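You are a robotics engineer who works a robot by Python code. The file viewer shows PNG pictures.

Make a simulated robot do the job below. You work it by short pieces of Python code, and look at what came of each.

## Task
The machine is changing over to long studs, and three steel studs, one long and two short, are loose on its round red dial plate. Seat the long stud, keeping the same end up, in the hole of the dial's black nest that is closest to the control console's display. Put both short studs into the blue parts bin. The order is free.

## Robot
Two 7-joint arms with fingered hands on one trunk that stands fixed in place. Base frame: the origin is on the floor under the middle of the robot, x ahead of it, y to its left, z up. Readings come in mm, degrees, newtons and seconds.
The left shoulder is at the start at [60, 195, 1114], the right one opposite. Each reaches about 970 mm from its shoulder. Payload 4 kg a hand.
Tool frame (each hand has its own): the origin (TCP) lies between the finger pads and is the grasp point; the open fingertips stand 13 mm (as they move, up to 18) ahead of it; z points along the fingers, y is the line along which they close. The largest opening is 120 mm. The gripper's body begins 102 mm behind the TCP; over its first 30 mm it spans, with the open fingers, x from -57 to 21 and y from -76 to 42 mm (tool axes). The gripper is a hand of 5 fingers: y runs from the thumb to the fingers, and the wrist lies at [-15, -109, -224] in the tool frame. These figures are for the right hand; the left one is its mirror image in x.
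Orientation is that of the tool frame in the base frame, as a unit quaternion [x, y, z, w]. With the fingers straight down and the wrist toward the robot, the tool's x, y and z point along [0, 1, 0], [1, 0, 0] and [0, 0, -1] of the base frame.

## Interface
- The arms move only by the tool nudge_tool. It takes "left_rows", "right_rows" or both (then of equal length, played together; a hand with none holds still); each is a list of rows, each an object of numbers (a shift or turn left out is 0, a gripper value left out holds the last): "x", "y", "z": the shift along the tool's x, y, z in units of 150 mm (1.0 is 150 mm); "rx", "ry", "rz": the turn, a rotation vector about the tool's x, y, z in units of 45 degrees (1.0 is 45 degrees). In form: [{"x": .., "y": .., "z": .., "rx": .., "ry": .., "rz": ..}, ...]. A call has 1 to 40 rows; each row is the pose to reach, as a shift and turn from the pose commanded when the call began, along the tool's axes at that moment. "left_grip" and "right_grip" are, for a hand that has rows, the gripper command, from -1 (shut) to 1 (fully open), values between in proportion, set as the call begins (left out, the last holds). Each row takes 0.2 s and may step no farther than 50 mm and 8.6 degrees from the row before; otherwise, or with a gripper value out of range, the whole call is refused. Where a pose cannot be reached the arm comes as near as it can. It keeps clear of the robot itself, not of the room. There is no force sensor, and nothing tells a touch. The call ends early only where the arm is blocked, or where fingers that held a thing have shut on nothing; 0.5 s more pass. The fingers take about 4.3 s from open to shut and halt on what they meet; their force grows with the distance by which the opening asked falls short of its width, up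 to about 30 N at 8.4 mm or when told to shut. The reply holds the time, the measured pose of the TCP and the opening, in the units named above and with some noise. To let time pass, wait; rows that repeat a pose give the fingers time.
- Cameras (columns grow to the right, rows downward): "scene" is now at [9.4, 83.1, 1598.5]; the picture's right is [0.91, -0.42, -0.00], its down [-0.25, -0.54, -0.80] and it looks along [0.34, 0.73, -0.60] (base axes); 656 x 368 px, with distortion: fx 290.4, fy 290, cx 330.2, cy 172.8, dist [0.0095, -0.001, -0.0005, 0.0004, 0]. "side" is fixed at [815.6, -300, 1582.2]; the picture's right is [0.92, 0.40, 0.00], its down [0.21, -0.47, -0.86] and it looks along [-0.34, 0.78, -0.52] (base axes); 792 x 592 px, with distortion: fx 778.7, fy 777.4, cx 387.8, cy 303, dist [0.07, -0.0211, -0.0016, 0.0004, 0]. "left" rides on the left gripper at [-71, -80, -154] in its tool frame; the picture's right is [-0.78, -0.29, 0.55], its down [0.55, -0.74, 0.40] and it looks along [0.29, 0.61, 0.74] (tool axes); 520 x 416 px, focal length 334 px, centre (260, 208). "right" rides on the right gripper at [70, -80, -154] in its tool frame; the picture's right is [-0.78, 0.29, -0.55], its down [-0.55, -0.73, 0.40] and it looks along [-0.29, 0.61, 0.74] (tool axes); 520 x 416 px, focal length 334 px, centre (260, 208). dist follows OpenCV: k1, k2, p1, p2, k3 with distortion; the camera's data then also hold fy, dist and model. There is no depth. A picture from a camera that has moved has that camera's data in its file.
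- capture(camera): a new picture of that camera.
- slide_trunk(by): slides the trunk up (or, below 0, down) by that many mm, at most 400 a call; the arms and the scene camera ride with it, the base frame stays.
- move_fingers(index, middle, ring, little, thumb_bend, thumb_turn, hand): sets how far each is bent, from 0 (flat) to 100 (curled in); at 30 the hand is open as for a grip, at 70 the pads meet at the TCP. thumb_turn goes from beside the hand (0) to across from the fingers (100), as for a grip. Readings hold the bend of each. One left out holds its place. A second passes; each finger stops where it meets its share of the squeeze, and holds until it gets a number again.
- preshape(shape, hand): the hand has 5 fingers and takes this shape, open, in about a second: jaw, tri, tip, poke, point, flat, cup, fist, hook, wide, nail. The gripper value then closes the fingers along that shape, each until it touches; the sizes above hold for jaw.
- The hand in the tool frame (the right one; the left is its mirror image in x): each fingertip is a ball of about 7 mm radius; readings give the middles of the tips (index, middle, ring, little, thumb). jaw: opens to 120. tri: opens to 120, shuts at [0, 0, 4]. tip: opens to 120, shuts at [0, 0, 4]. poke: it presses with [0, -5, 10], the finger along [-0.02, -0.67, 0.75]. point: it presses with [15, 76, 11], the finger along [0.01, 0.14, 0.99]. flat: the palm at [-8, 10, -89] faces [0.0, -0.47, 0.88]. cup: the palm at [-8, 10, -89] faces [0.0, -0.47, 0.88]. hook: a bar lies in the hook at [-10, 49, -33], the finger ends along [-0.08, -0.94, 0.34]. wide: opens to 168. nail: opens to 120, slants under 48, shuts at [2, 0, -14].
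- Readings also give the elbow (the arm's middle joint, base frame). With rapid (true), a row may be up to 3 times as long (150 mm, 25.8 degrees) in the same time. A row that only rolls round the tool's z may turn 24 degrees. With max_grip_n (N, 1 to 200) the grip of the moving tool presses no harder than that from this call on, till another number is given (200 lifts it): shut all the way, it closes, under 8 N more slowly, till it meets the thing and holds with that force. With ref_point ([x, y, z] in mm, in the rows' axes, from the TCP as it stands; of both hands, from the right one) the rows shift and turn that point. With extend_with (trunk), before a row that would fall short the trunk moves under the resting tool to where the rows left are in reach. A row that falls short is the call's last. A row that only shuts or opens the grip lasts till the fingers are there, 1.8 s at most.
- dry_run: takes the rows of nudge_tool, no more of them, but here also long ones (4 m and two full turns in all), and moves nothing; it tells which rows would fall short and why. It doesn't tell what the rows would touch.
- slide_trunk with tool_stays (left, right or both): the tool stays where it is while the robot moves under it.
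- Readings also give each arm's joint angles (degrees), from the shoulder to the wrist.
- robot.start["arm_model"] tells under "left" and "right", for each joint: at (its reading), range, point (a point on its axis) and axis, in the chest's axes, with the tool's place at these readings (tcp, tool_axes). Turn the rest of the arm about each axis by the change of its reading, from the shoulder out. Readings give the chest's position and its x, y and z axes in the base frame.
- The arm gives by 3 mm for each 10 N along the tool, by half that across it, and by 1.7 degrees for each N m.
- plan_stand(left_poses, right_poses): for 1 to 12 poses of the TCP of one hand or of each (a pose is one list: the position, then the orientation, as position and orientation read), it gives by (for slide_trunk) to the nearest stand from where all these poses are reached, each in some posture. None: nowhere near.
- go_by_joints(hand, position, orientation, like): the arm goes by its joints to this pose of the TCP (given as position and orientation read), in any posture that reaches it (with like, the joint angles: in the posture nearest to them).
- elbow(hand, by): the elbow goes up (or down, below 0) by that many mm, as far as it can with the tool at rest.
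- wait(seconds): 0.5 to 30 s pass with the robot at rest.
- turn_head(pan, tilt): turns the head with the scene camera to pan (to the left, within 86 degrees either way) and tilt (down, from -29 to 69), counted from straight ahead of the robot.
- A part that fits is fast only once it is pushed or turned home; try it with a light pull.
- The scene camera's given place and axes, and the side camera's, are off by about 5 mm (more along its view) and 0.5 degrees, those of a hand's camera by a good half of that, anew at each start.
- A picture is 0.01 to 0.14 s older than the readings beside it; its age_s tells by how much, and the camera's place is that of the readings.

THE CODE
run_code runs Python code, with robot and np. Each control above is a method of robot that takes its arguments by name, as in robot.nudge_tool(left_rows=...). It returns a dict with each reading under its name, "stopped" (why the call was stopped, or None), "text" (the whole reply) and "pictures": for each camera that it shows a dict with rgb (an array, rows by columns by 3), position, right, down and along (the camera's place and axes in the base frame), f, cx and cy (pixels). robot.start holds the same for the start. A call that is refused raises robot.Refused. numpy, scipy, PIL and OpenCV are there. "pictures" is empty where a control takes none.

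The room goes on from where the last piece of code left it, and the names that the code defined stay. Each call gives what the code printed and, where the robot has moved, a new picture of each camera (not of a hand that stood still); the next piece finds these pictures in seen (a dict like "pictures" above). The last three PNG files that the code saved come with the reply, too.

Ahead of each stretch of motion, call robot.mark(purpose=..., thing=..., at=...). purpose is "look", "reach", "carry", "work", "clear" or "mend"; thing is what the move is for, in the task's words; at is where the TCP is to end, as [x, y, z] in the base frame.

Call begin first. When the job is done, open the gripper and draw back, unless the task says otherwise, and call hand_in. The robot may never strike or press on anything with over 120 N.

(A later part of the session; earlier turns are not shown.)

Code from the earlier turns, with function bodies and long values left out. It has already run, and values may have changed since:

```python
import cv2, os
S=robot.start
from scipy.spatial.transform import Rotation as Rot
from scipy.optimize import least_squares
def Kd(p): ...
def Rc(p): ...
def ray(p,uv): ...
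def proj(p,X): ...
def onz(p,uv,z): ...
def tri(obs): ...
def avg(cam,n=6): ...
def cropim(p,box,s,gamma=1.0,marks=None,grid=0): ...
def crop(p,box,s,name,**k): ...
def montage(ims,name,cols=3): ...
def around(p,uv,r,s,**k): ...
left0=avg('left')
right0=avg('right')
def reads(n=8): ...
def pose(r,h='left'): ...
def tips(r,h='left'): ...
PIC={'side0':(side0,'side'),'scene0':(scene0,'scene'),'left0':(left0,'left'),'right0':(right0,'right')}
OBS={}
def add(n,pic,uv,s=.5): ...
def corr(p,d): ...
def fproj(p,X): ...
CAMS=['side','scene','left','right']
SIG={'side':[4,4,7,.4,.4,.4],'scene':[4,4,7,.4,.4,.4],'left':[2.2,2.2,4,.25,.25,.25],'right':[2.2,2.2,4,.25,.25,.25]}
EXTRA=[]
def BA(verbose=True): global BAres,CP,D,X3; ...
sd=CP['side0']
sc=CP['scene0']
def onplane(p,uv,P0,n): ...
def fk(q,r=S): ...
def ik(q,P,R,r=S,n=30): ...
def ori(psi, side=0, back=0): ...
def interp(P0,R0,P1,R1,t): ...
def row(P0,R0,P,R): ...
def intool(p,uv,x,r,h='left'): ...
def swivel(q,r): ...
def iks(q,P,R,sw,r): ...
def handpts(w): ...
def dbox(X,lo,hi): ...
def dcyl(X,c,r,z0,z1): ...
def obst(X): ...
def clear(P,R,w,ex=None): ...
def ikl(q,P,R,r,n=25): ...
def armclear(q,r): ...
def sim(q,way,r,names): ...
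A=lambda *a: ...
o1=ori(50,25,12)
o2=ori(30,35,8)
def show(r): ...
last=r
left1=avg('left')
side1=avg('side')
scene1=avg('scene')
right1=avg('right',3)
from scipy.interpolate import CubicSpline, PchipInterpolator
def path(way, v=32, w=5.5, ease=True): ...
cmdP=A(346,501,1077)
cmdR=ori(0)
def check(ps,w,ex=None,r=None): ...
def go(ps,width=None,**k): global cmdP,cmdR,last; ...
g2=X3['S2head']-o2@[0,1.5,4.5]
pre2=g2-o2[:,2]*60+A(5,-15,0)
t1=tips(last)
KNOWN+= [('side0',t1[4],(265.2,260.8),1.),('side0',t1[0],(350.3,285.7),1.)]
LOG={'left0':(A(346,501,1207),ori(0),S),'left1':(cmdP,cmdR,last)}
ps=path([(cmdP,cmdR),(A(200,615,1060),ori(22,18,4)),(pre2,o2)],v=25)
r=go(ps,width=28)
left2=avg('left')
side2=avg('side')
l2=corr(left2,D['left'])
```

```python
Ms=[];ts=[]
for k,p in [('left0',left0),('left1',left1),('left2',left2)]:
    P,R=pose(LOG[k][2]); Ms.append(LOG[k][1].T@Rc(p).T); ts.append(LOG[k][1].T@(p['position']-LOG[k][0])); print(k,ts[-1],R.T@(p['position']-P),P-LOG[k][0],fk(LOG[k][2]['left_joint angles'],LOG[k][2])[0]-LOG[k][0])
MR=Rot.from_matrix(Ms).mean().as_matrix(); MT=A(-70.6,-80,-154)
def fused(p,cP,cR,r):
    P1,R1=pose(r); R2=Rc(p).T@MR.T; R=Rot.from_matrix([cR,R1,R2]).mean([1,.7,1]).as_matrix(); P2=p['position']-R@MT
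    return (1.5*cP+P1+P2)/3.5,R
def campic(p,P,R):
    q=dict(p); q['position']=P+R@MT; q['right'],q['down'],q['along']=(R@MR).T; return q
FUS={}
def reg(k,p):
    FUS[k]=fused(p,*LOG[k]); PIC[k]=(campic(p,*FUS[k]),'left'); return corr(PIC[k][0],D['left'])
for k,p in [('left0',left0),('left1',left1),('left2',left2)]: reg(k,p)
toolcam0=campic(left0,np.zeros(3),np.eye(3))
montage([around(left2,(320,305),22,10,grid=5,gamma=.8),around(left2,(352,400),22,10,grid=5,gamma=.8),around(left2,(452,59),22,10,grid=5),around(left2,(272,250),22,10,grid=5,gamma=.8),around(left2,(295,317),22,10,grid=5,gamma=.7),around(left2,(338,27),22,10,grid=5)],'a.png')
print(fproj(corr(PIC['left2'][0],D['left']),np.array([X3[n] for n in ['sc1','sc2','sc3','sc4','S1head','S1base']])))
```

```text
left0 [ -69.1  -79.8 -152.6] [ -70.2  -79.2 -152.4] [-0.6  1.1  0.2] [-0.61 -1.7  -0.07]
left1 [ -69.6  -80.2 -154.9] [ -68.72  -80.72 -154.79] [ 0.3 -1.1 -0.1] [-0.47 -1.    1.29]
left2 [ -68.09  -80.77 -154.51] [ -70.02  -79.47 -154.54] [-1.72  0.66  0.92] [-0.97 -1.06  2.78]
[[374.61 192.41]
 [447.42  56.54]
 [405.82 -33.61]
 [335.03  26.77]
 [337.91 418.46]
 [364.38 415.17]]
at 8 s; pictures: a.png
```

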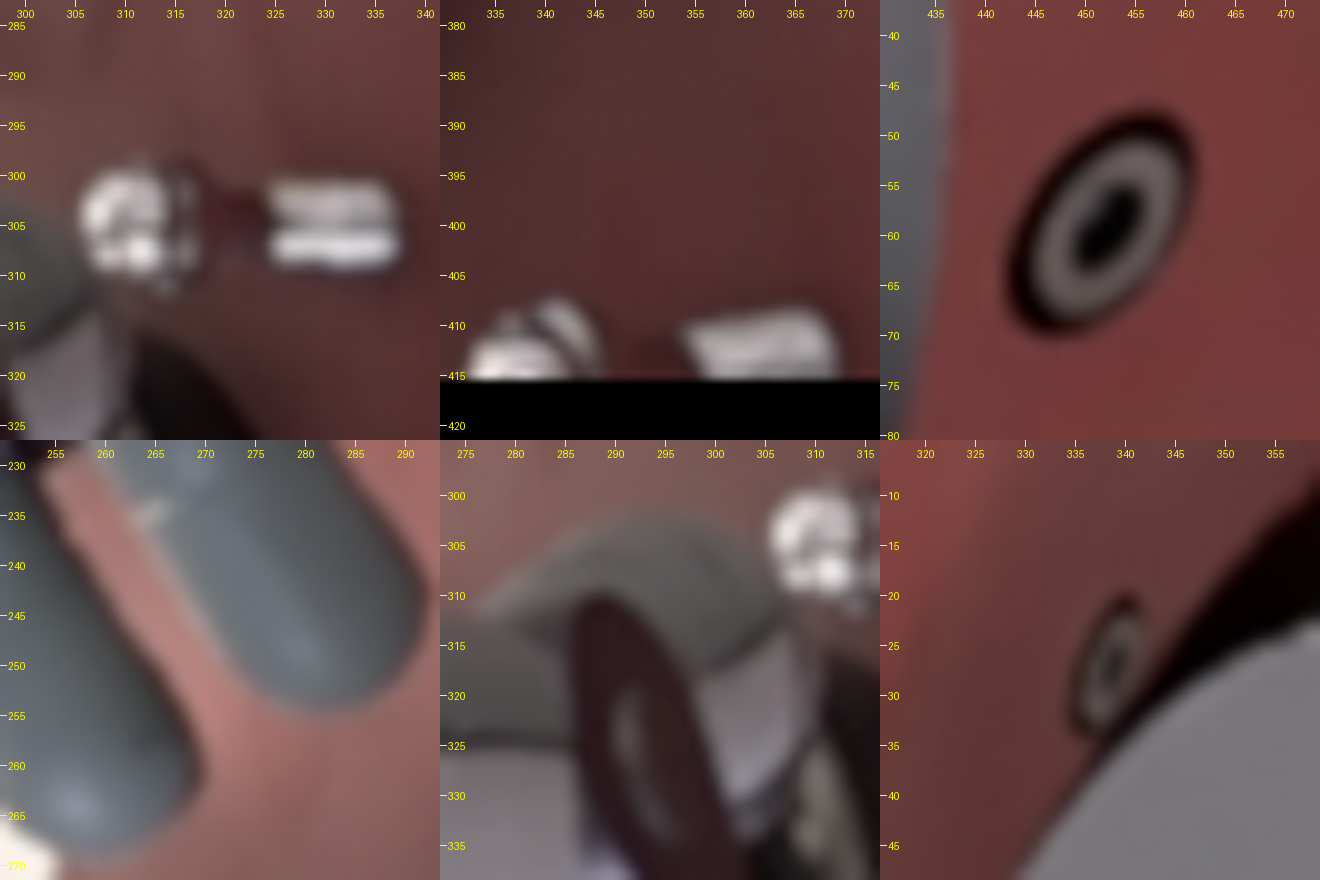

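```python
add('S2head','side0',(283.1,223.6));add('S1head','side0',(242.8,224.2));add('Lhead','side0',(403.8,294.9))
add('S2head','scene0',(264.8,201.9));add('S1head','scene0',(246.3,214.7));add('Lhead','scene0',(372.3,202.9))
for n,uv in dict(S2head=(310.2,304.6),S2base=(335.1,304.8),sc1=(377.8,193.8),sc2=(451.6,59),sc4=(338.5,27.2),sc6=(313.9,190.8)).items(): add(n,'left2',uv)
add('S1base','left2',(366,414),1.5)
TOOLOBS=[(A(-9.6,20.4,5.8),(281,243.2),1.5),(A(8.7,21.8,4.2),(258,257.6),1.5),(A(-.4,-22.6,4.1),(294,316.8),1.5)]
def BA(verbose=True):
    global D,X3,CP,BAres,EE,toolcam,sd,sc
    names=[n for n in OBS if len(OBS[n])>=2]
    mov=[k for k in PIC if PIC[k][1]!='side']
    x0=np.concatenate([np.concatenate([D[c] for c in CAMS]),np.zeros(6*len(mov))]+[X3[n] if n in X3 else tri([(corr(PIC[o[0]][0],D[PIC[o[0]][1]]),o[1]) for o in OBS[n]])[0] for n in names])
    def unpack(x):
        D={c:x[6*i:6*i+6] for i,c in enumerate(CAMS)}
        E={k:x[24+6*i:30+6*i] for i,k in enumerate(mov)}
        o=24+6*len(mov); X={n:x[o+3*i:o+3*i+3] for i,n in enumerate(names)}
        CP={k:corr(p,D[c]+E.get(k,0)) for k,(p,c) in PIC.items()}
        return D,E,X,CP
    def res(x):
        D,E,X,CP=unpack(x); r=[]
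        for n in names:
            for pic,uv,s in OBS[n]: r.append((fproj(CP[pic],X[n])-uv)/s)
        for pic,Xk,uv,s in KNOWN: r.append((fproj(CP[pic],Xk)-uv)/s)
        tc=corr(toolcam0,D['left'])
        for Xk,uv,s in TOOLOBS: r.append((fproj(tc,Xk)-uv)/s)
        for c in CAMS: r.append(D[c]/SIG[c])
        for k in mov: r.append(E[k]/(A(.45,.45,.45,.06,.06,.06) if k.startswith('left') else A(.8,.8,.8,.08,.08,.08)))
        for grp,s in [(['Lbase','S1base','S2base'],.3),([n for n in names if n.startswith('sc')],.2),(['S1head','S2head'],.2)]:
            z=np.array([X[n][2] for n in grp]); r.append((z-z.mean())/s)
        r.append([(X['sc3'][2]-X['Lbase'][2]-.2)/.5])
        for a in ['L','S1','S2']: r.append((X[a+'head']-X[a+'base'])[:2]/.15)
        for f in EXTRA: r.append(np.atleast_1d(f(X)))
        return np.concatenate(r)
    sol=least_squares(res,x0,loss='soft_l1',f_scale=2.); BAres=sol
    D,EE,X3,CP=unpack(sol.x); toolcam=corr(toolcam0,D['left']); sd=CP['side0'];sc=CP['scene0']
    C=np.linalg.inv(sol.jac.T@sol.jac); s_=np.sqrt(np.diag(C)); o=24+6*len(mov)
    if verbose:
        for i,c in enumerate(CAMS): print(c,D[c],'+-',s_[6*i:6*i+6])
        for i,n in enumerate(names):
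            if verbose is True or n in verbose: print(n,X3[n],'+-',s_[o+3*i:o+3*i+3],[round(float(np.linalg.norm(fproj(CP[p],X3[n])-uv)),1) for p,uv,s in OBS[n]])
        print('known',[(fproj(CP[pic],Xk)-uv).round(1).tolist() for pic,Xk,uv,s in KNOWN]);print('tool',[(fproj(toolcam,Xk)-uv).round(1).tolist() for Xk,uv,s in TOOLOBS]); print('cost',sol.cost)
        print({k:v for k,v in EE.items() if k.startswith('left')})
BA(['hole','Lbase','Lhead','S1head','S1base','S2head','S2base','sc1','sc2','washer'])
print('gauge corners in left2',fproj(CP['left2'],np.array([[107,816,1086],[107,816,1074],[60,816,1086],[60,816,1074],[84,838,1017],[84,838,1060]])))
G=A(*X3['S2head'][:2],X3['S2head'][2]-4.5); g2=G-o2@[-.4,1.2,4.5]
ps=path([(cmdP,cmdR),(g2+A(3,-13,22),o2),(g2,o2)],v=14); print(g2); check(ps,28,{'S1':X3['S1head']})
print([clear(P,R,28,{'S2':X3['S2head']})['S2'] for P,R in ps])
```

```text
side [ 0.1  -3.43 -4.13 -0.29 -0.21  0.04] +- [2.31 2.3  3.37 0.12 0.12 0.15]
scene [0.69 0.13 4.84 0.39 0.42 0.29] +- [2.51 2.77 2.42 0.2  0.18 0.14]
left [-3.41  1.03 -4.11 -0.17 -0.04 -0.07] +- [0.74 0.72 0.99 0.16 0.15 0.11]
right [-0.01  1.85  1.1  -0.13  0.05 -0.22] +- [2.01 2.09 3.32 0.2  0.2  0.24]
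washer [600.78 509.77 797.95] +- [1.34 1.55 1.92] [0.0, 0.5, 0.2, 0.1]
sc1 [197.14 748.09 948.42] +- [0.7  1.5  1.14] [0.1, 0.3, 0.1]
sc2 [257.13 683.58 948.41] +- [0.73 1.21 1.13] [0.0, 0.4, 0.1]
hole [321.5  561.02 968.37] +- [0.73 1.11 1.35] [0.2, 0.1, 0.1]
Lbase [426.27 644.61 948.35] +- [0.9  1.28 1.19] [0.3, 0.4, 0.5]
Lhead [426.28 644.61 976.6 ] +- [0.91 1.29 1.36] [0.3, 0.1]
S1head [ 56.5  770.75 970.08] +- [1.09 2.02 1.26] [0.3, 0.1]
S1base [ 56.49 770.75 948.41] +- [1.08 2.02 1.25] [0.1, 0.6, 0.9]
S2head [122.18 802.88 970.12] +- [0.77 2.02 1.24] [0.3, 0.3, 0.3]
S2base [122.17 802.87 948.42] +- [0.77 2.02 1.25] [0.5, 0.3, 0.2]
known [[-0.2, -1.2], [-0.4, -1.1], [-0.1, 0.6], [0.2, -0.1], [0.3, -0.3], [-0.3, 0.5]]
tool [[1.5, 0.6], [-1.5, -1.1], [-0.2, 0.5]]
cost 19.10696725976044
{'left0': array([ 0.07, -0.12,  0.1 ,  0.01,  0.01, -0.01]), 'left1': array([-0.11,  0.12, -0.09, -0.01, -0.  ,  0.02]), 'left2': array([-0.04,  0.02, -0.03, -0.01, -0.01, -0.02])}
gauge corners in left2 [[145.1  325.66]
 [164.03 325.49]
 [136.66 405.9 ]
 [156.8  404.12]
 [234.47 353.62]
 [177.6  355.93]]
[121.8  800.06 969.33]
8 rows {'garm': 20, 'gpost': 81, 'gcyl': 31, 'probe': 24, 'wall': 103, 'cable': 39, 'hub': 57, 'dial': 6, 'nest': 12, 'S1': 32, 'arm': 54} q [ 23. -14. -48. 115. -22.   0. -41.] elbow [  -7.  316. 1310.]
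[55, 48, 37, 26, 15, 9, 8, 9]
at 8 s; pictures: none, as the robot has not moved
```

```python
robot.mark(purpose='reach',thing='short stud',at=[float(v) for v in g2])
r=go(ps)
def snap(k,n=6):
    l=avg('left',n);s=avg('side',n);LOG['left%s'%k]=(cmdP,cmdR,last); globals()['left%s'%k]=l;globals()['side%s'%k]=s
    return reg('left%s'%k,l),s
l,s=snap(3)
crop(l,(220,210,360,350),7,'a.png',grid=10,gamma=.7,marks=np.vstack([fproj(toolcam,np.array(last['left_fingertips'])),fproj(l,np.vstack([X3['S2head'],X3['S2base']]))]))
crop(s,(235,130,325,250),8,'b.png',grid=10,gamma=.7,marks=proj(sd,tips(last)))
```

```text
stopped None
time 9.9
left_position [119.7, 799.2, 970.8]
left_orientation [0.458, 0.834, 0.208, -0.226]
left_grip_width 27.4
left_bend [60.0, 61.0, 95.0, 96.0, 61.0, 100.0]
left_fingertips [[-9.6, 20.4, 5.8], [8.7, 21.8, 4.2], [23.8, -10.3, -66.1], [37.8, -9.8, -73.7], [-0.4, -22.6, 4.1]]
left_joint angles [24.4, -14.7, -46.9, 115.5, -22.2, 0.9, -41.3]
left_elbow [-12.3, 316.9, 1309.1]
chest position [1.7, 1.4, 983.5]
cmd [121.8  800.06 969.33] diff [-2.1  -0.86  1.47] [ 0.01 -0.05 -0.09]
at 10 s; pictures: scene, left, side, a.png, b.png
```

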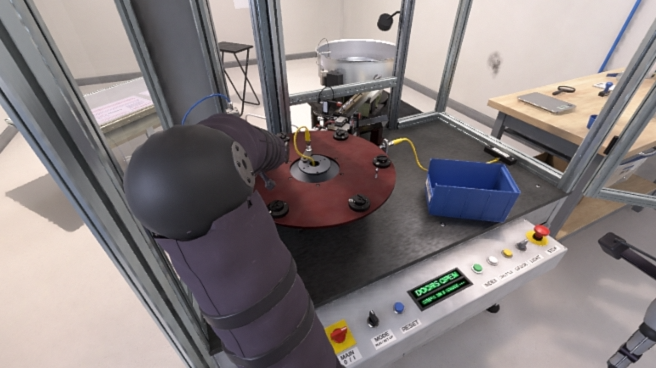

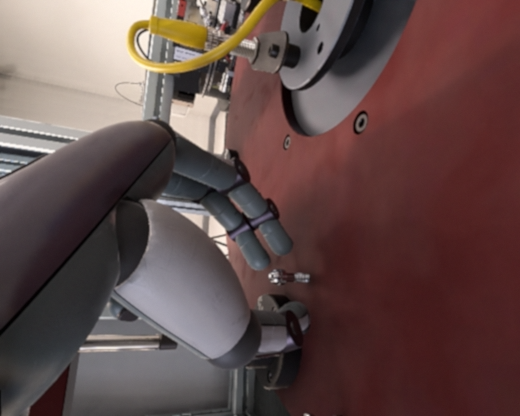

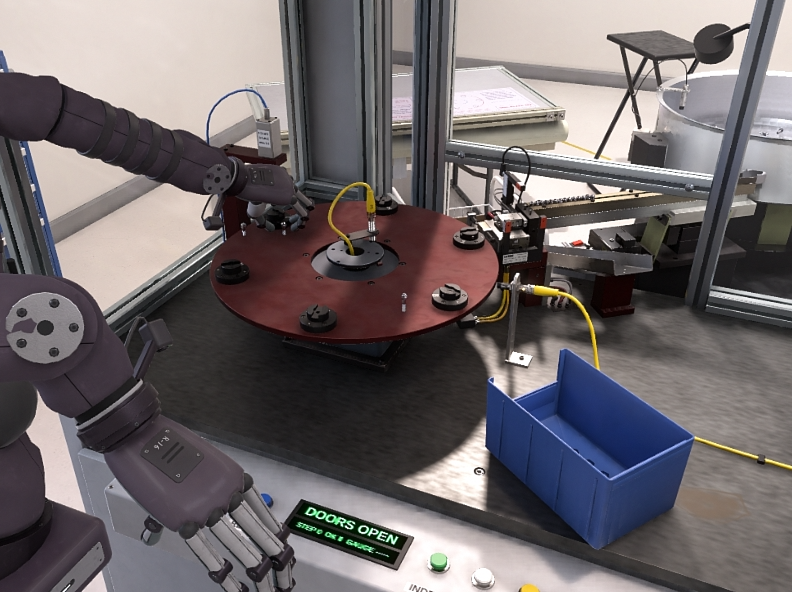

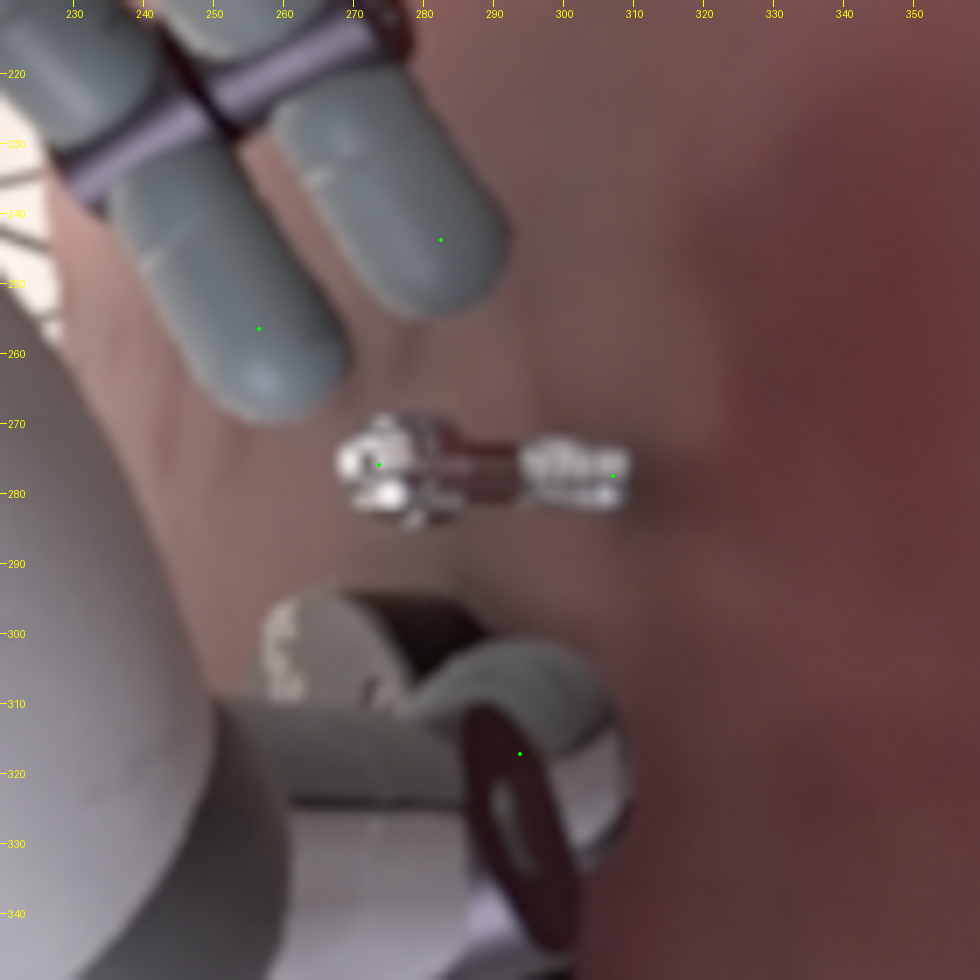

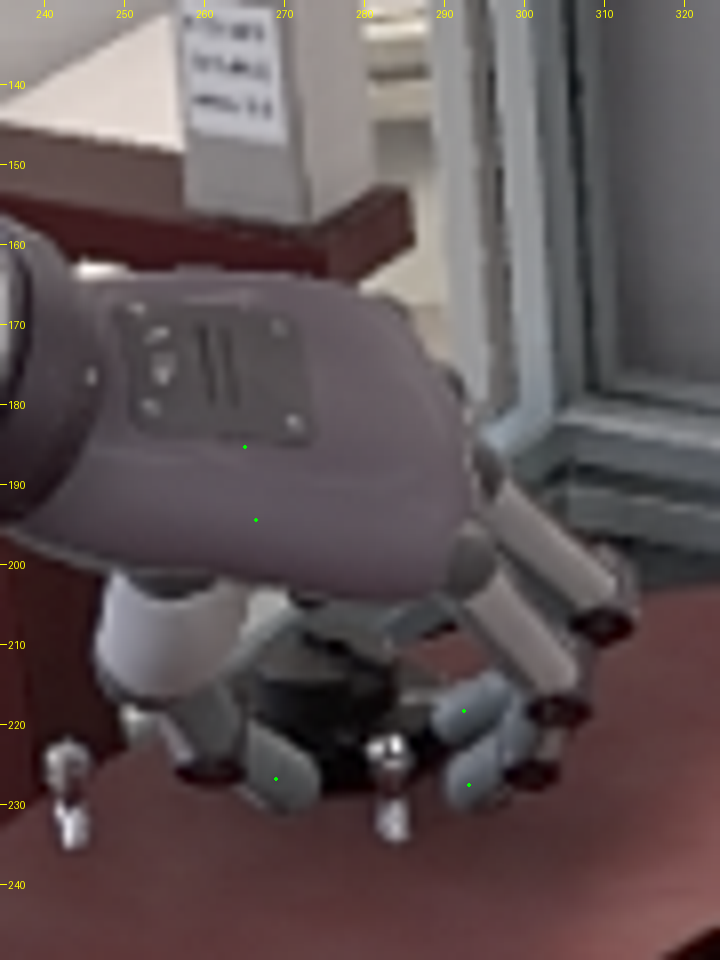

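```python
def blob(p,uv,r=5,dark=True):
    g=np.asarray(p['rgb'],float).mean(2); u,v=int(round(uv[0])),int(round(uv[1])); w=g[v-r:v+r+1,u-r:u+r+1]
    w=np.clip((np.percentile(w,60)+w.min())/2-w,0,None) if dark else np.clip(w-(np.percentile(w,40)+w.max())/2,0,None)
    yy,xx=np.mgrid[-r:r+1,-r:r+1]; return A(u+(w*xx).sum()/w.sum(),v+(w*yy).sum()/w.sum())
def screw(p,uv,r=16):
    a=np.asarray(p['rgb'],float); red=(a[...,0]-a[...,1])/(a.sum(2)+30)
    for it in range(2):
        u,v=int(round(uv[0])),int(round(uv[1])); w=red[v-r:v+r+1,u-r:u+r+1]; m=(w<np.median(w)*.55).astype(np.uint8)
        n,lab,st,cen=cv2.connectedComponentsWithStats(m); i=1+np.argmin(np.linalg.norm(cen[1:]-r,axis=1)+(st[1:,4]<8)*100); uv=cen[i]+[u-r,v-r]
    return uv
for n in ['sc1','sc6']:
    pr=fproj(l,X3[n]); uv=screw(l,pr); print(n,pr,uv); add(n,'left3',uv)
add('S2head','left3',(274,276.5));add('S2base','left3',(307,277.7))
t3=FUS['left3'][0]+np.array(last['left_fingertips'])@FUS['left3'][1].T
KNOWN+=[('side0',t3[4],(269.8,226.8),.8),('side0',t3[0],(293.7,227.2),.8),('side0',t3[1],(292.2,219),.8)]
BA(['hole','Lbase','Lhead','S1head','S1base','S2head','S2base'])
P,R=FUS['left3']; print(P-cmdP,left3['position']-R@MT-cmdP,'stud in tool',R.T@(X3['S2head']-[0,0,4.5]-P))
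```

```text
sc1 [360.06 121.14] [360.75 122.36]
Traceback (most recent call last):
  File "code18", line 12, in <module>
    pr=fproj(l,X3[n]); uv=screw(l,pr); print(n,pr,uv); add(n,'left3',uv)
               ~~^^^
KeyError: 'sc6'
at 10 s; pictures: none, as the robot has not moved
```

```python
add('sc6','left3',screw(l,(287,142),11)); print(OBS['sc6'])
add('S2head','left3',(274,276.5));add('S2base','left3',(307,277.7))
t3=FUS['left3'][0]+np.array(last['left_fingertips'])@FUS['left3'][1].T
KNOWN+=[('side0',t3[4],(269.8,226.8),.8),('side0',t3[0],(293.7,227.2),.8),('side0',t3[1],(292.2,219),.8)]
BA(['hole','Lbase','Lhead','S1head','S1base','S2head','S2base','sc6'])
P,R=FUS['left3']; print(P-cmdP,left3['position']-R@MT-cmdP,'stud in tool',R.T@(X3['S2head']-[0,0,4.5]-P))
```

```text
[('left2', array([313.9, 190.8]), 0.5), ('left3', array([286.83, 142.06]), 0.5)]
side [ 0.07 -3.64 -4.76 -0.31 -0.2   0.07] +- [2.15 2.18 3.28 0.1  0.1  0.14]
scene [0.73 0.05 4.47 0.38 0.41 0.3 ] +- [2.5  2.77 2.35 0.19 0.17 0.14]
left [-3.45  1.01 -4.01 -0.19 -0.02 -0.06] +- [0.69 0.7  0.88 0.15 0.14 0.1 ]
right [-0.    1.92  1.23 -0.14  0.06 -0.22] +- [2.01 2.1  3.32 0.2  0.2  0.24]
hole [321.51 561.14 968.05] +- [0.68 1.03 1.24] [0.2, 0.1, 0.1]
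Lbase [426.38 644.81 947.93] +- [0.81 1.15 0.89] [0.3, 0.3, 0.5]
Lhead [426.39 644.81 976.22] +- [0.82 1.15 1.2 ] [0.3, 0.1]
S1head [ 56.28 771.24 969.61] +- [0.96 1.62 0.9 ] [0.3, 0.1]
S1base [ 56.26 771.24 948.  ] +- [0.95 1.61 0.94] [0.1, 0.6, 0.9]
S2head [122.04 803.5  969.65] +- [0.6  1.54 0.86] [0.4, 0.3, 0.3, 0.1]
S2base [122.05 803.49 948.05] +- [0.6  1.54 0.92] [0.5, 0.3, 0.2, 0.3]
sc6 [222.64 832.64 947.92] +- [0.76 1.59 0.86] [0.1, 0.0]
known [[-0.3, -1.2], [-0.1, -1.1], [-0.1, 0.6], [0.2, -0.1], [0.3, -0.4], [-0.4, 0.4], [-0.3, 0.2], [-0.2, 0.5], [0.7, -0.5]]
tool [[1.4, 0.6], [-1.5, -1.1], [-0.2, 0.5]]
cost 20.784415470896015
{'left0': array([ 0.05, -0.14,  0.09,  0.01,  0.01, -0.01]), 'left1': array([-0.09,  0.14, -0.07, -0.01, -0.  ,  0.02]), 'left2': array([ 0.03,  0.14,  0.02, -0.02, -0.  , -0.01]), 'left3': array([-0.05, -0.12, -0.05,  0.  ,  0.  , -0.01])}
[-1.27 -0.45  1.01] [-2.34 -0.72  2.08] stud in tool [-1.07  2.49  6.09]
at 10 s; pictures: none, as the robot has not moved
```

```python
r=go([(cmdP,cmdR)],width=0,max_grip_n=8)
l,s=snap(4)
crop(l,(220,210,360,350),7,'a.png',grid=10,gamma=.7,marks=np.vstack([fproj(toolcam,np.array(last['left_fingertips'])),fproj(l,np.vstack([X3['S2head'],X3['S2base']]))]))
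crop(s,(250,195,320,250),12,'b.png',grid=10,gamma=.7)
```

```text
stopped None
time 11.7
left_position [119.9, 799.4, 970.6]
left_orientation [0.458, 0.834, 0.209, -0.225]
left_grip_width 0.8
left_bend [70.0, 69.0, 99.0, 99.0, 70.0, 100.0]
left_fingertips [[-9.1, 5.6, 4.9], [9.7, 8.8, 3.8], [24.1, -9.2, -73.4], [36.8, -8.6, -78.4], [-0.4, -6.2, 3.3]]
left_joint angles [24.3, -14.6, -46.9, 115.5, -22.1, 0.9, -41.2]
left_elbow [-11.8, 312.9, 1311.4]
chest position [1.7, 1.4, 983.5]
cmd [121.8  800.06 969.33] diff [-1.9  -0.66  1.27] [ 0.05 -0.2  -0.14]
at 12 s; pictures: scene, left, side, a.png, b.png
```

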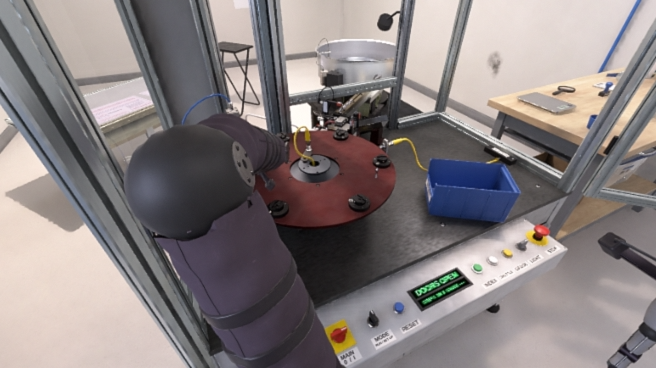

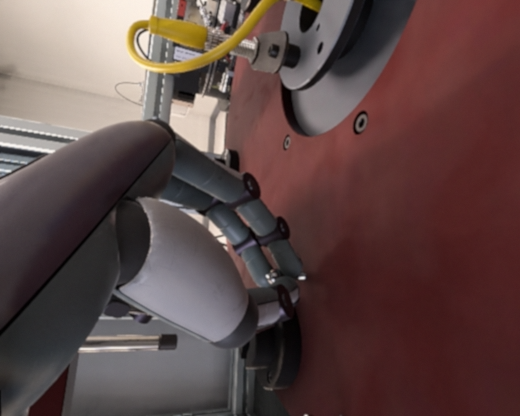

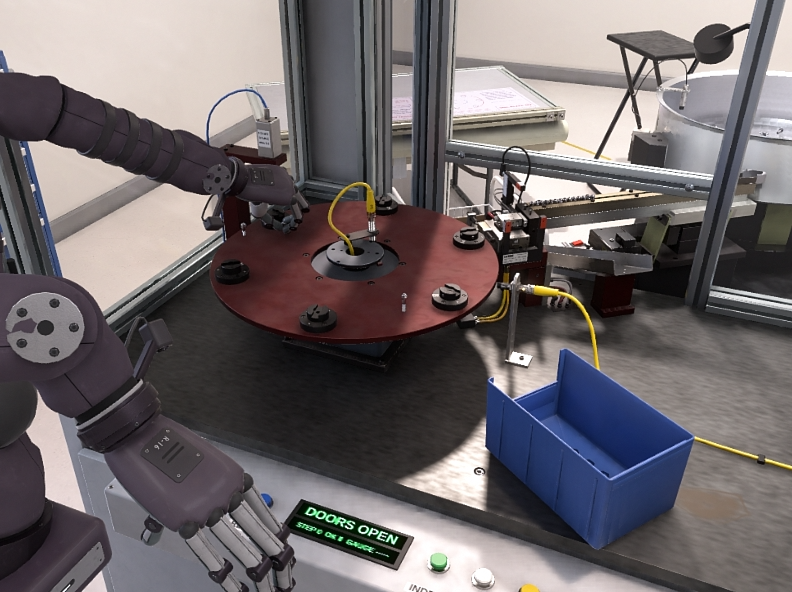

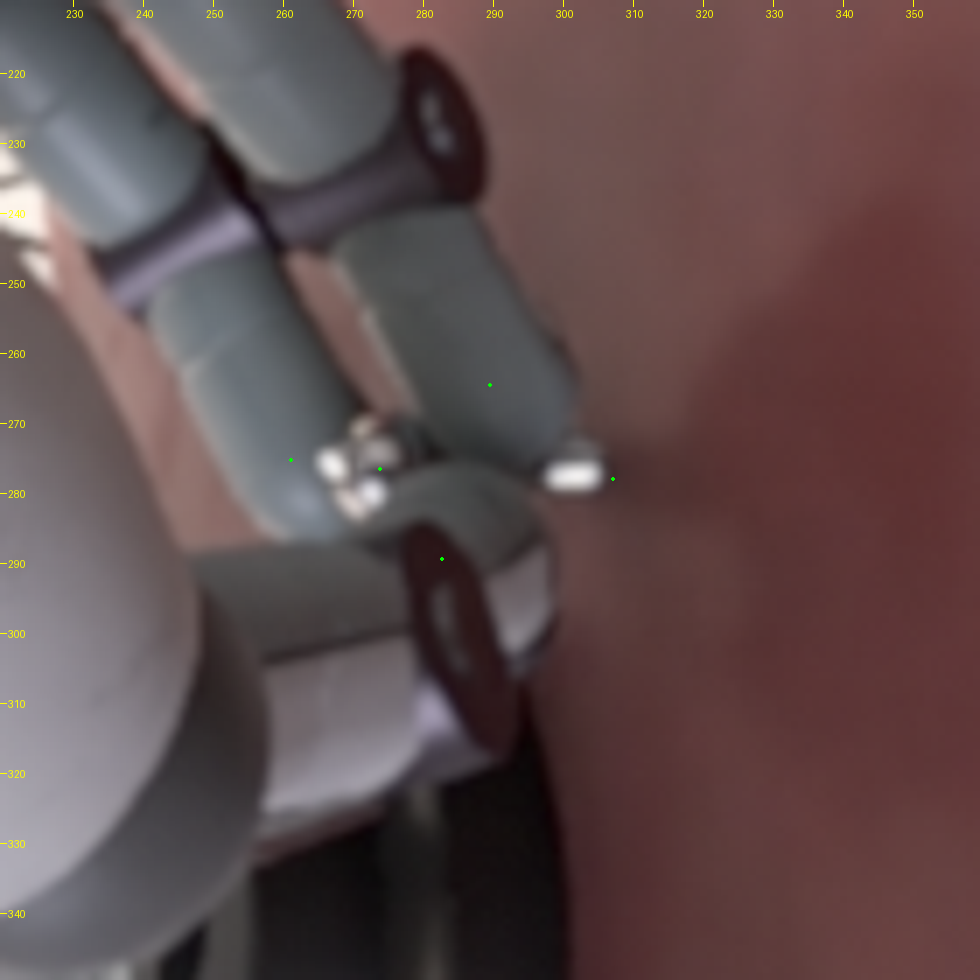

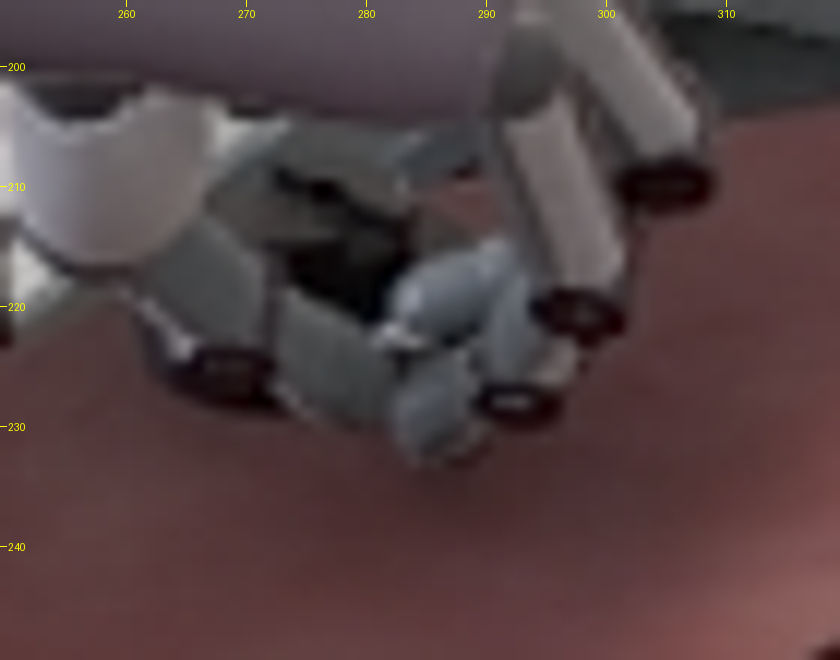

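```python
BC=[X3[n] for n in ['binNL','binFL','binFR','binNR']]; print(BC)
print([onz(CP['left0'],uv,806).round() for uv in [(286,174),(284,185),(283,196),(294,172),(292,183),(290,195)]])
print('floor corner',onz(sd,(556,414),802),'front lip',onplane(sd,(556,381),BC[1],np.cross(BC[2]-BC[1],[0,0,1.])))
_ob=obst
def dwall(X,a,b,z1):
    t=np.clip((X[:,:2]-a[:2])@(b-a)[:2]/np.sum((b-a)[:2]**2),0,1); d=np.linalg.norm(X[:,:2]-(a[:2]+t[:,None]*(b-a)[:2]),axis=1)
    return np.hypot(np.maximum(d-3,0),np.maximum(X[:,2]-z1,0))
def obst(X):
    d=_ob(X); d['bin']=np.min([dwall(X,BC[i],BC[(i+1)%4],926) for i in range(4)],0); d['stand']=dbox(X,[520,770,800],[720,830,965]); return d
for o in [(-20,0,0),(0,0,0),(15,0,0),(0,0,-10)]:
    for P in [A(700,560,838),A(715,550,838),A(705,570,838),A(720,560,838)]:
        print(o,P,clear(P,ori(*o),24)['bin'])
```

```text
[array([589.73, 565.17, 919.97]), array([673.02, 677.14, 924.16]), array([863.25, 550.5 , 922.74]), array([780.54, 430.88, 922.51])]
[array([764., 562., 806.]), array([741., 577., 806.]), array([716., 590., 806.]), array([755., 543., 806.]), array([732., 559., 806.]), array([707., 575., 806.])]
floor corner [673.65 673.46 802.  ] front lip [665.59 682.08 857.94]
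(-20, 0, 0) [700. 560. 838.] 17
(-20, 0, 0) [715. 550. 838.] 17
(-20, 0, 0) [705. 570. 838.] 6
(-20, 0, 0) [720. 560. 838.] 6
(0, 0, 0) [700. 560. 838.] 11
(0, 0, 0) [715. 550. 838.] 11
(0, 0, 0) [705. 570. 838.] 0
(0, 0, 0) [720. 560. 838.] 0
(15, 0, 0) [700. 560. 838.] 11
(15, 0, 0) [715. 550. 838.] 11
(15, 0, 0) [705. 570. 838.] 0
(15, 0, 0) [720. 560. 838.] 0
(0, 0, -10) [700. 560. 838.] 6
(0, 0, -10) [715. 550. 838.] 6
(0, 0, -10) [705. 570. 838.] -5
(0, 0, -10) [720. 560. 838.] -5
at 12 s; pictures: none, as the robot has not moved
```

```python
ob=ori(-10); binP=A(686,555,838)
EXS={'S1':X3['S1head'],'L':X3['Lhead']}
ps=path([(cmdP,cmdR),(cmdP+A(2,-10,25),o2),(A(175,715,1025),ori(28,30,7)),(A(340,600,1040),ori(15,12,3)),(A(600,560,1020),ori(-5)),(A(680,556,950),ob),(binP,ob)],v=32)
check(ps,2,EXS); print(clear(binP,ob,28))
dr=robot.dry_run(left_rows=[row(cmdP,cmdR,*w) for w in ps])['text'];print(dr)
m=min(min(v for k,v in clear(P,R,2,EXS).items() if k not in('dial','nest')) for P,R in ps)
assert dr.startswith('every row') and m>=18
robot.mark(purpose='carry',thing='short stud',at=[float(v) for v in binP])
r=go(ps)
l,s=snap(5,3)
crop(l,(180,170,400,390),4,'a.png',grid=10,gamma=.7)
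crop(s,(460,300,720,570),3,'b.png',gamma=.8)
```

```text
28 rows {'garm': 16, 'gpost': 90, 'gcyl': 27, 'probe': 26, 'wall': 104, 'cable': 15, 'hub': 57, 'dial': 16, 'nest': 18, 'bin': 15, 'stand': 145, 'S1': 44, 'L': 63, 'arm': 54} q [ 28.  43.   2.  56.   8.  44. -48.] elbow [ 296.  393. 1161.]
{'garm': 475, 'gpost': 560, 'gcyl': 483, 'probe': 502, 'wall': 621, 'cable': 269, 'hub': 259, 'dial': 100, 'nest': 107, 'bin': 15, 'stand': 145}
every row is in reach
left fingertips at the last pose, as now bent (base frame): [[689.0, 544.0, 835.0], [695.0, 561.0, 835.0], [680.0, 579.0, 912.0], [682.0, 592.0, 918.0], [678.0, 554.0, 835.0]]
Traceback (most recent call last):
  File "code22", line 7, in <module>
    assert dr.startswith('every row') and m>=18
           ^^^^^^^^^^^^^^^^^^^^^^^^^^^^^^^^^^^^
AssertionError
at 12 s; pictures: scene, side
```

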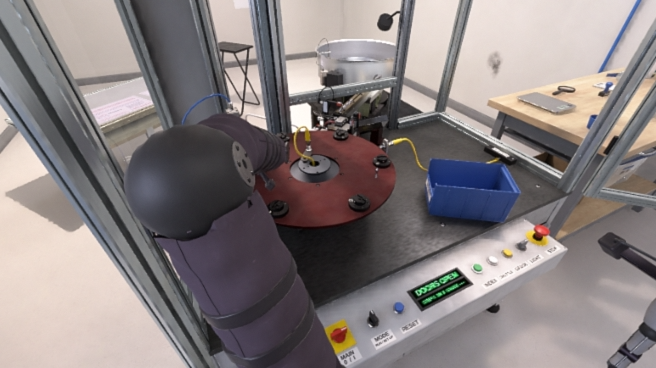

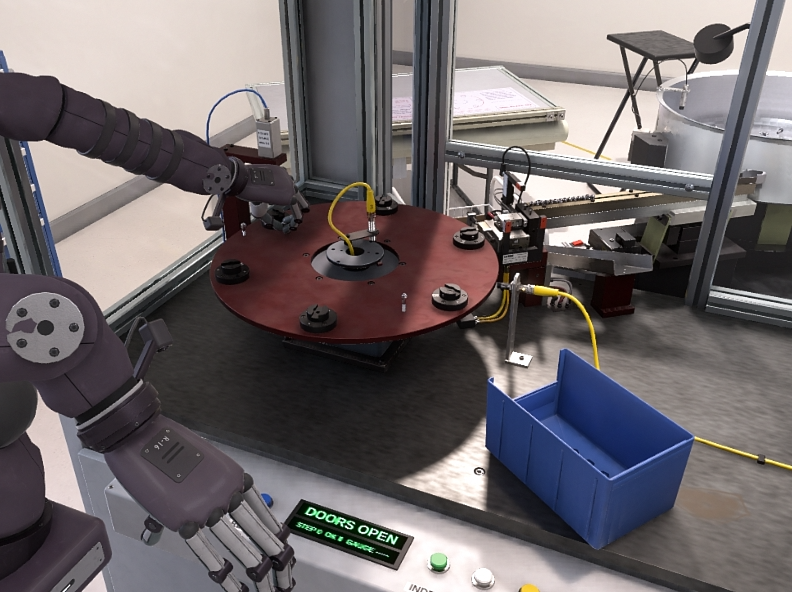

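```python
best=[]
for psi in (-25,-18,-10):
    for x in range(670,725,6):
        for y in range(540,590,4):
            best.append((clear(A(x,y,838),ori(psi),26)['bin'],psi,x,y))
for psi in (-25,-18,-10): print(sorted([b for b in best if b[1]==psi])[-5:])
ob=ori(-18); binP=A(688,560,838)
ps=path([(cmdP,cmdR),(cmdP+A(4,-20,22),o2),(A(165,700,1025),ori(28,30,7)),(A(340,590,1040),ori(13,12,3)),(A(600,560,1020),ori(-12)),(A(684,560,950),ob),(binP,ob)],v=32)
check(ps,2,EXS)
```

```text
[(26, -25, 694, 556), (26, -25, 700, 552), (26, -25, 706, 548), (26, -25, 712, 544), (26, -25, 718, 540)]
[(23, -18, 694, 556), (23, -18, 700, 552), (23, -18, 706, 548), (23, -18, 712, 544), (23, -18, 718, 540)]
[(20, -10, 694, 556), (20, -10, 700, 552), (20, -10, 706, 548), (20, -10, 712, 544), (20, -10, 718, 540)]
28 rows {'garm': 24, 'gpost': 90, 'gcyl': 35, 'probe': 29, 'wall': 104, 'cable': 33, 'hub': 61, 'dial': 14, 'nest': 19, 'bin': 23, 'stand': 132, 'S1': 44, 'L': 68, 'arm': 56} q [ 29.  47.   1.  47.  13.  53. -58.] elbow [ 308.  397. 1138.]
at 12 s; pictures: none, as the robot has not moved
```

```python
def dry(ps):
    t=robot.dry_run(left_rows=[row(cmdP,cmdR,*w) for w in ps])['text']; print(t.split('\n')[0]); return t.startswith('every row')
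assert dry(ps)
robot.mark(purpose='carry',thing='short stud',at=[float(v) for v in binP])
r=go(ps)
l,s=snap(5,3)
crop(l,(180,170,400,390),4,'a.png',grid=10,gamma=.7)
crop(s,(460,300,720,570),3,'b.png',gamma=.8)
```

```text
every row is in reach
stopped None
time 17.9
left_position [687.3, 559.0, 838.7]
left_orientation [0.809, 0.588, -0.002, -0.001]
left_grip_width 0.6
left_bend [70.0, 69.0, 100.0, 100.0, 71.0, 100.0]
left_fingertips [[-9.1, 5.6, 4.9], [8.1, 9.2, 3.8], [24.3, -6.0, -78.3], [37.9, -6.7, -83.8], [-0.9, -6.4, 3.2]]
left_joint angles [29.2, 46.0, 1.5, 47.6, 12.1, 53.1, -57.2]
left_elbow [305.2, 395.1, 1141.5]
chest position [2.2, 0.4, 983.6]
cmd [688. 560. 838.] diff [-0.7 -1.   0.7] [-0.04  0.25  0.02]
at 18 s; pictures: scene, left, side, a.png, b.png
```

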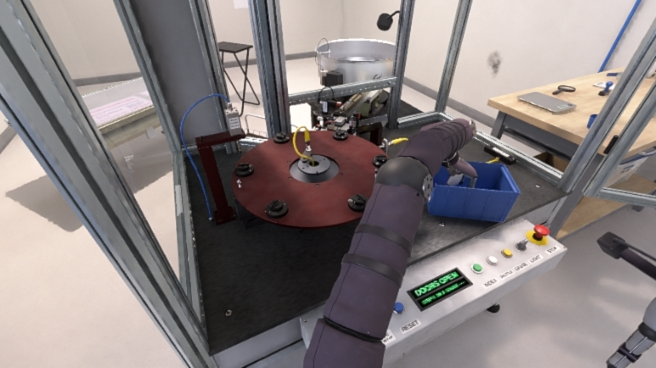

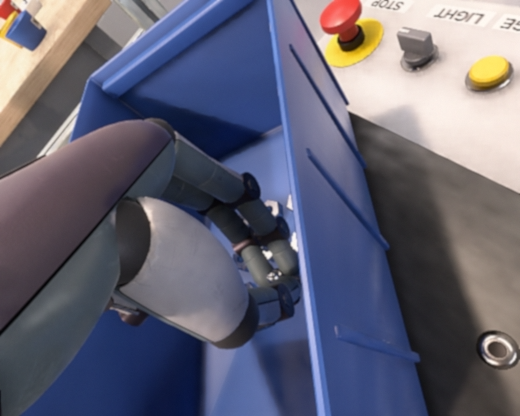

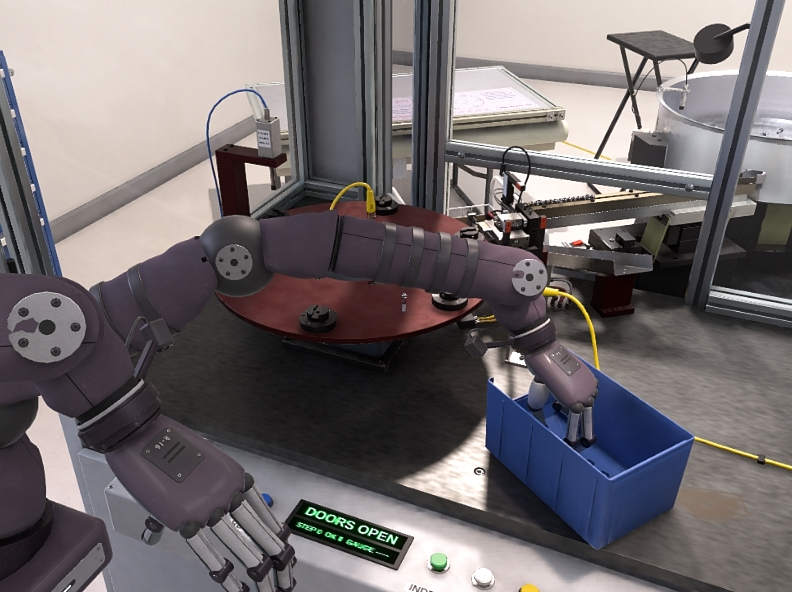

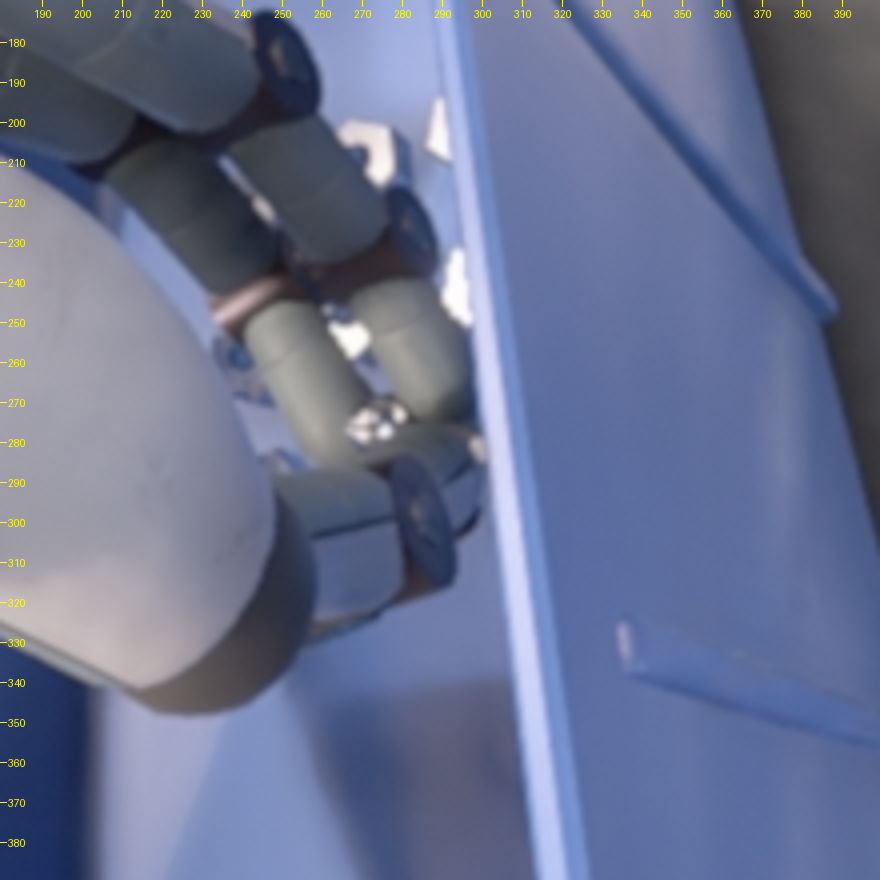

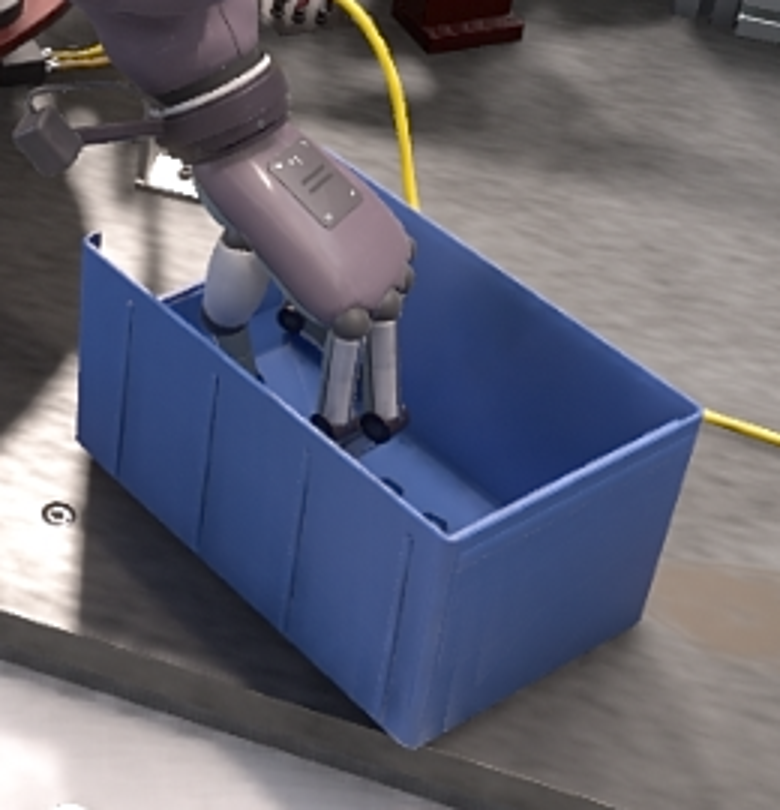

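```python
robot.mark(purpose='clear',thing='short stud',at=[float(v) for v in binP])
r=go([(cmdP,cmdR)],width=28)
l,s=snap(6,3)
crop(l,(180,170,400,390),4,'a.png',grid=10,gamma=.7)
scene6=avg('scene')
GP=A(-.4,2.2,4.3)
g1=X3['S1head']-[0,0,3.8]-o1@GP-A(-1,-.3,.8)
ps=path([(cmdP,cmdR),(A(684,560,950),ob),(A(600,560,1020),ori(-10)),(A(340,590,1040),ori(22,10,4)),(A(140,680,1030),ori(47,23,11)),(g1+A(2,-14,24),o1),(g1,o1)],v=32)
print(g1);check(ps,28,EXS); dry(ps)
print([clear(P,R,28,EXS)['S1'] for P,R in ps[-6:]])
crop(scene6,(170,85,330,245),6,'b.png',grid=10,gamma=.7,marks=fproj(corr(scene6,D['scene']),np.array([[107,816,1086],[107,860,1086],[-20,816,1086],[-20,860,1086],[16,816,1074],[84,838,1017],X3['S1head'],X3['S1base']])))
```

```text
stopped None
time 19.2
left_position [687.5, 559.0, 838.9]
left_orientation [0.809, 0.588, -0.002, -0.001]
left_grip_width 30.0
left_bend [61.0, 61.0, 95.0, 96.0, 60.0, 100.0]
left_fingertips [[-9.0, 20.6, 3.7], [9.6, 22.8, 3.6], [23.9, -10.0, -66.4], [36.5, -10.5, -73.8], [0.4, -22.3, 3.1]]
left_joint angles [29.2, 46.0, 1.5, 47.6, 12.1, 53.1, -57.2]
left_elbow [305.2, 395.1, 1141.5]
chest position [2.2, 0.4, 983.6]
cmd [688. 560. 838.] diff [-0.5 -1.   0.9] [-0.04  0.25  0.02]
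[ 56.47 768.31 968.53]
29 rows {'garm': 19, 'gpost': 26, 'gcyl': 30, 'probe': 24, 'wall': 62, 'cable': 51, 'hub': 77, 'dial': 3, 'nest': 16, 'bin': 23, 'stand': 135, 'S1': 7, 'L': 65, 'arm': 48} q [ 56. -15. -27. 123. -41.  -5.  -3.] elbow [  16.  280. 1324.]
every row is in reach
[96, 68, 40, 17, 7, 9]
at 19 s; pictures: scene, left, side, a.png, b.png
```

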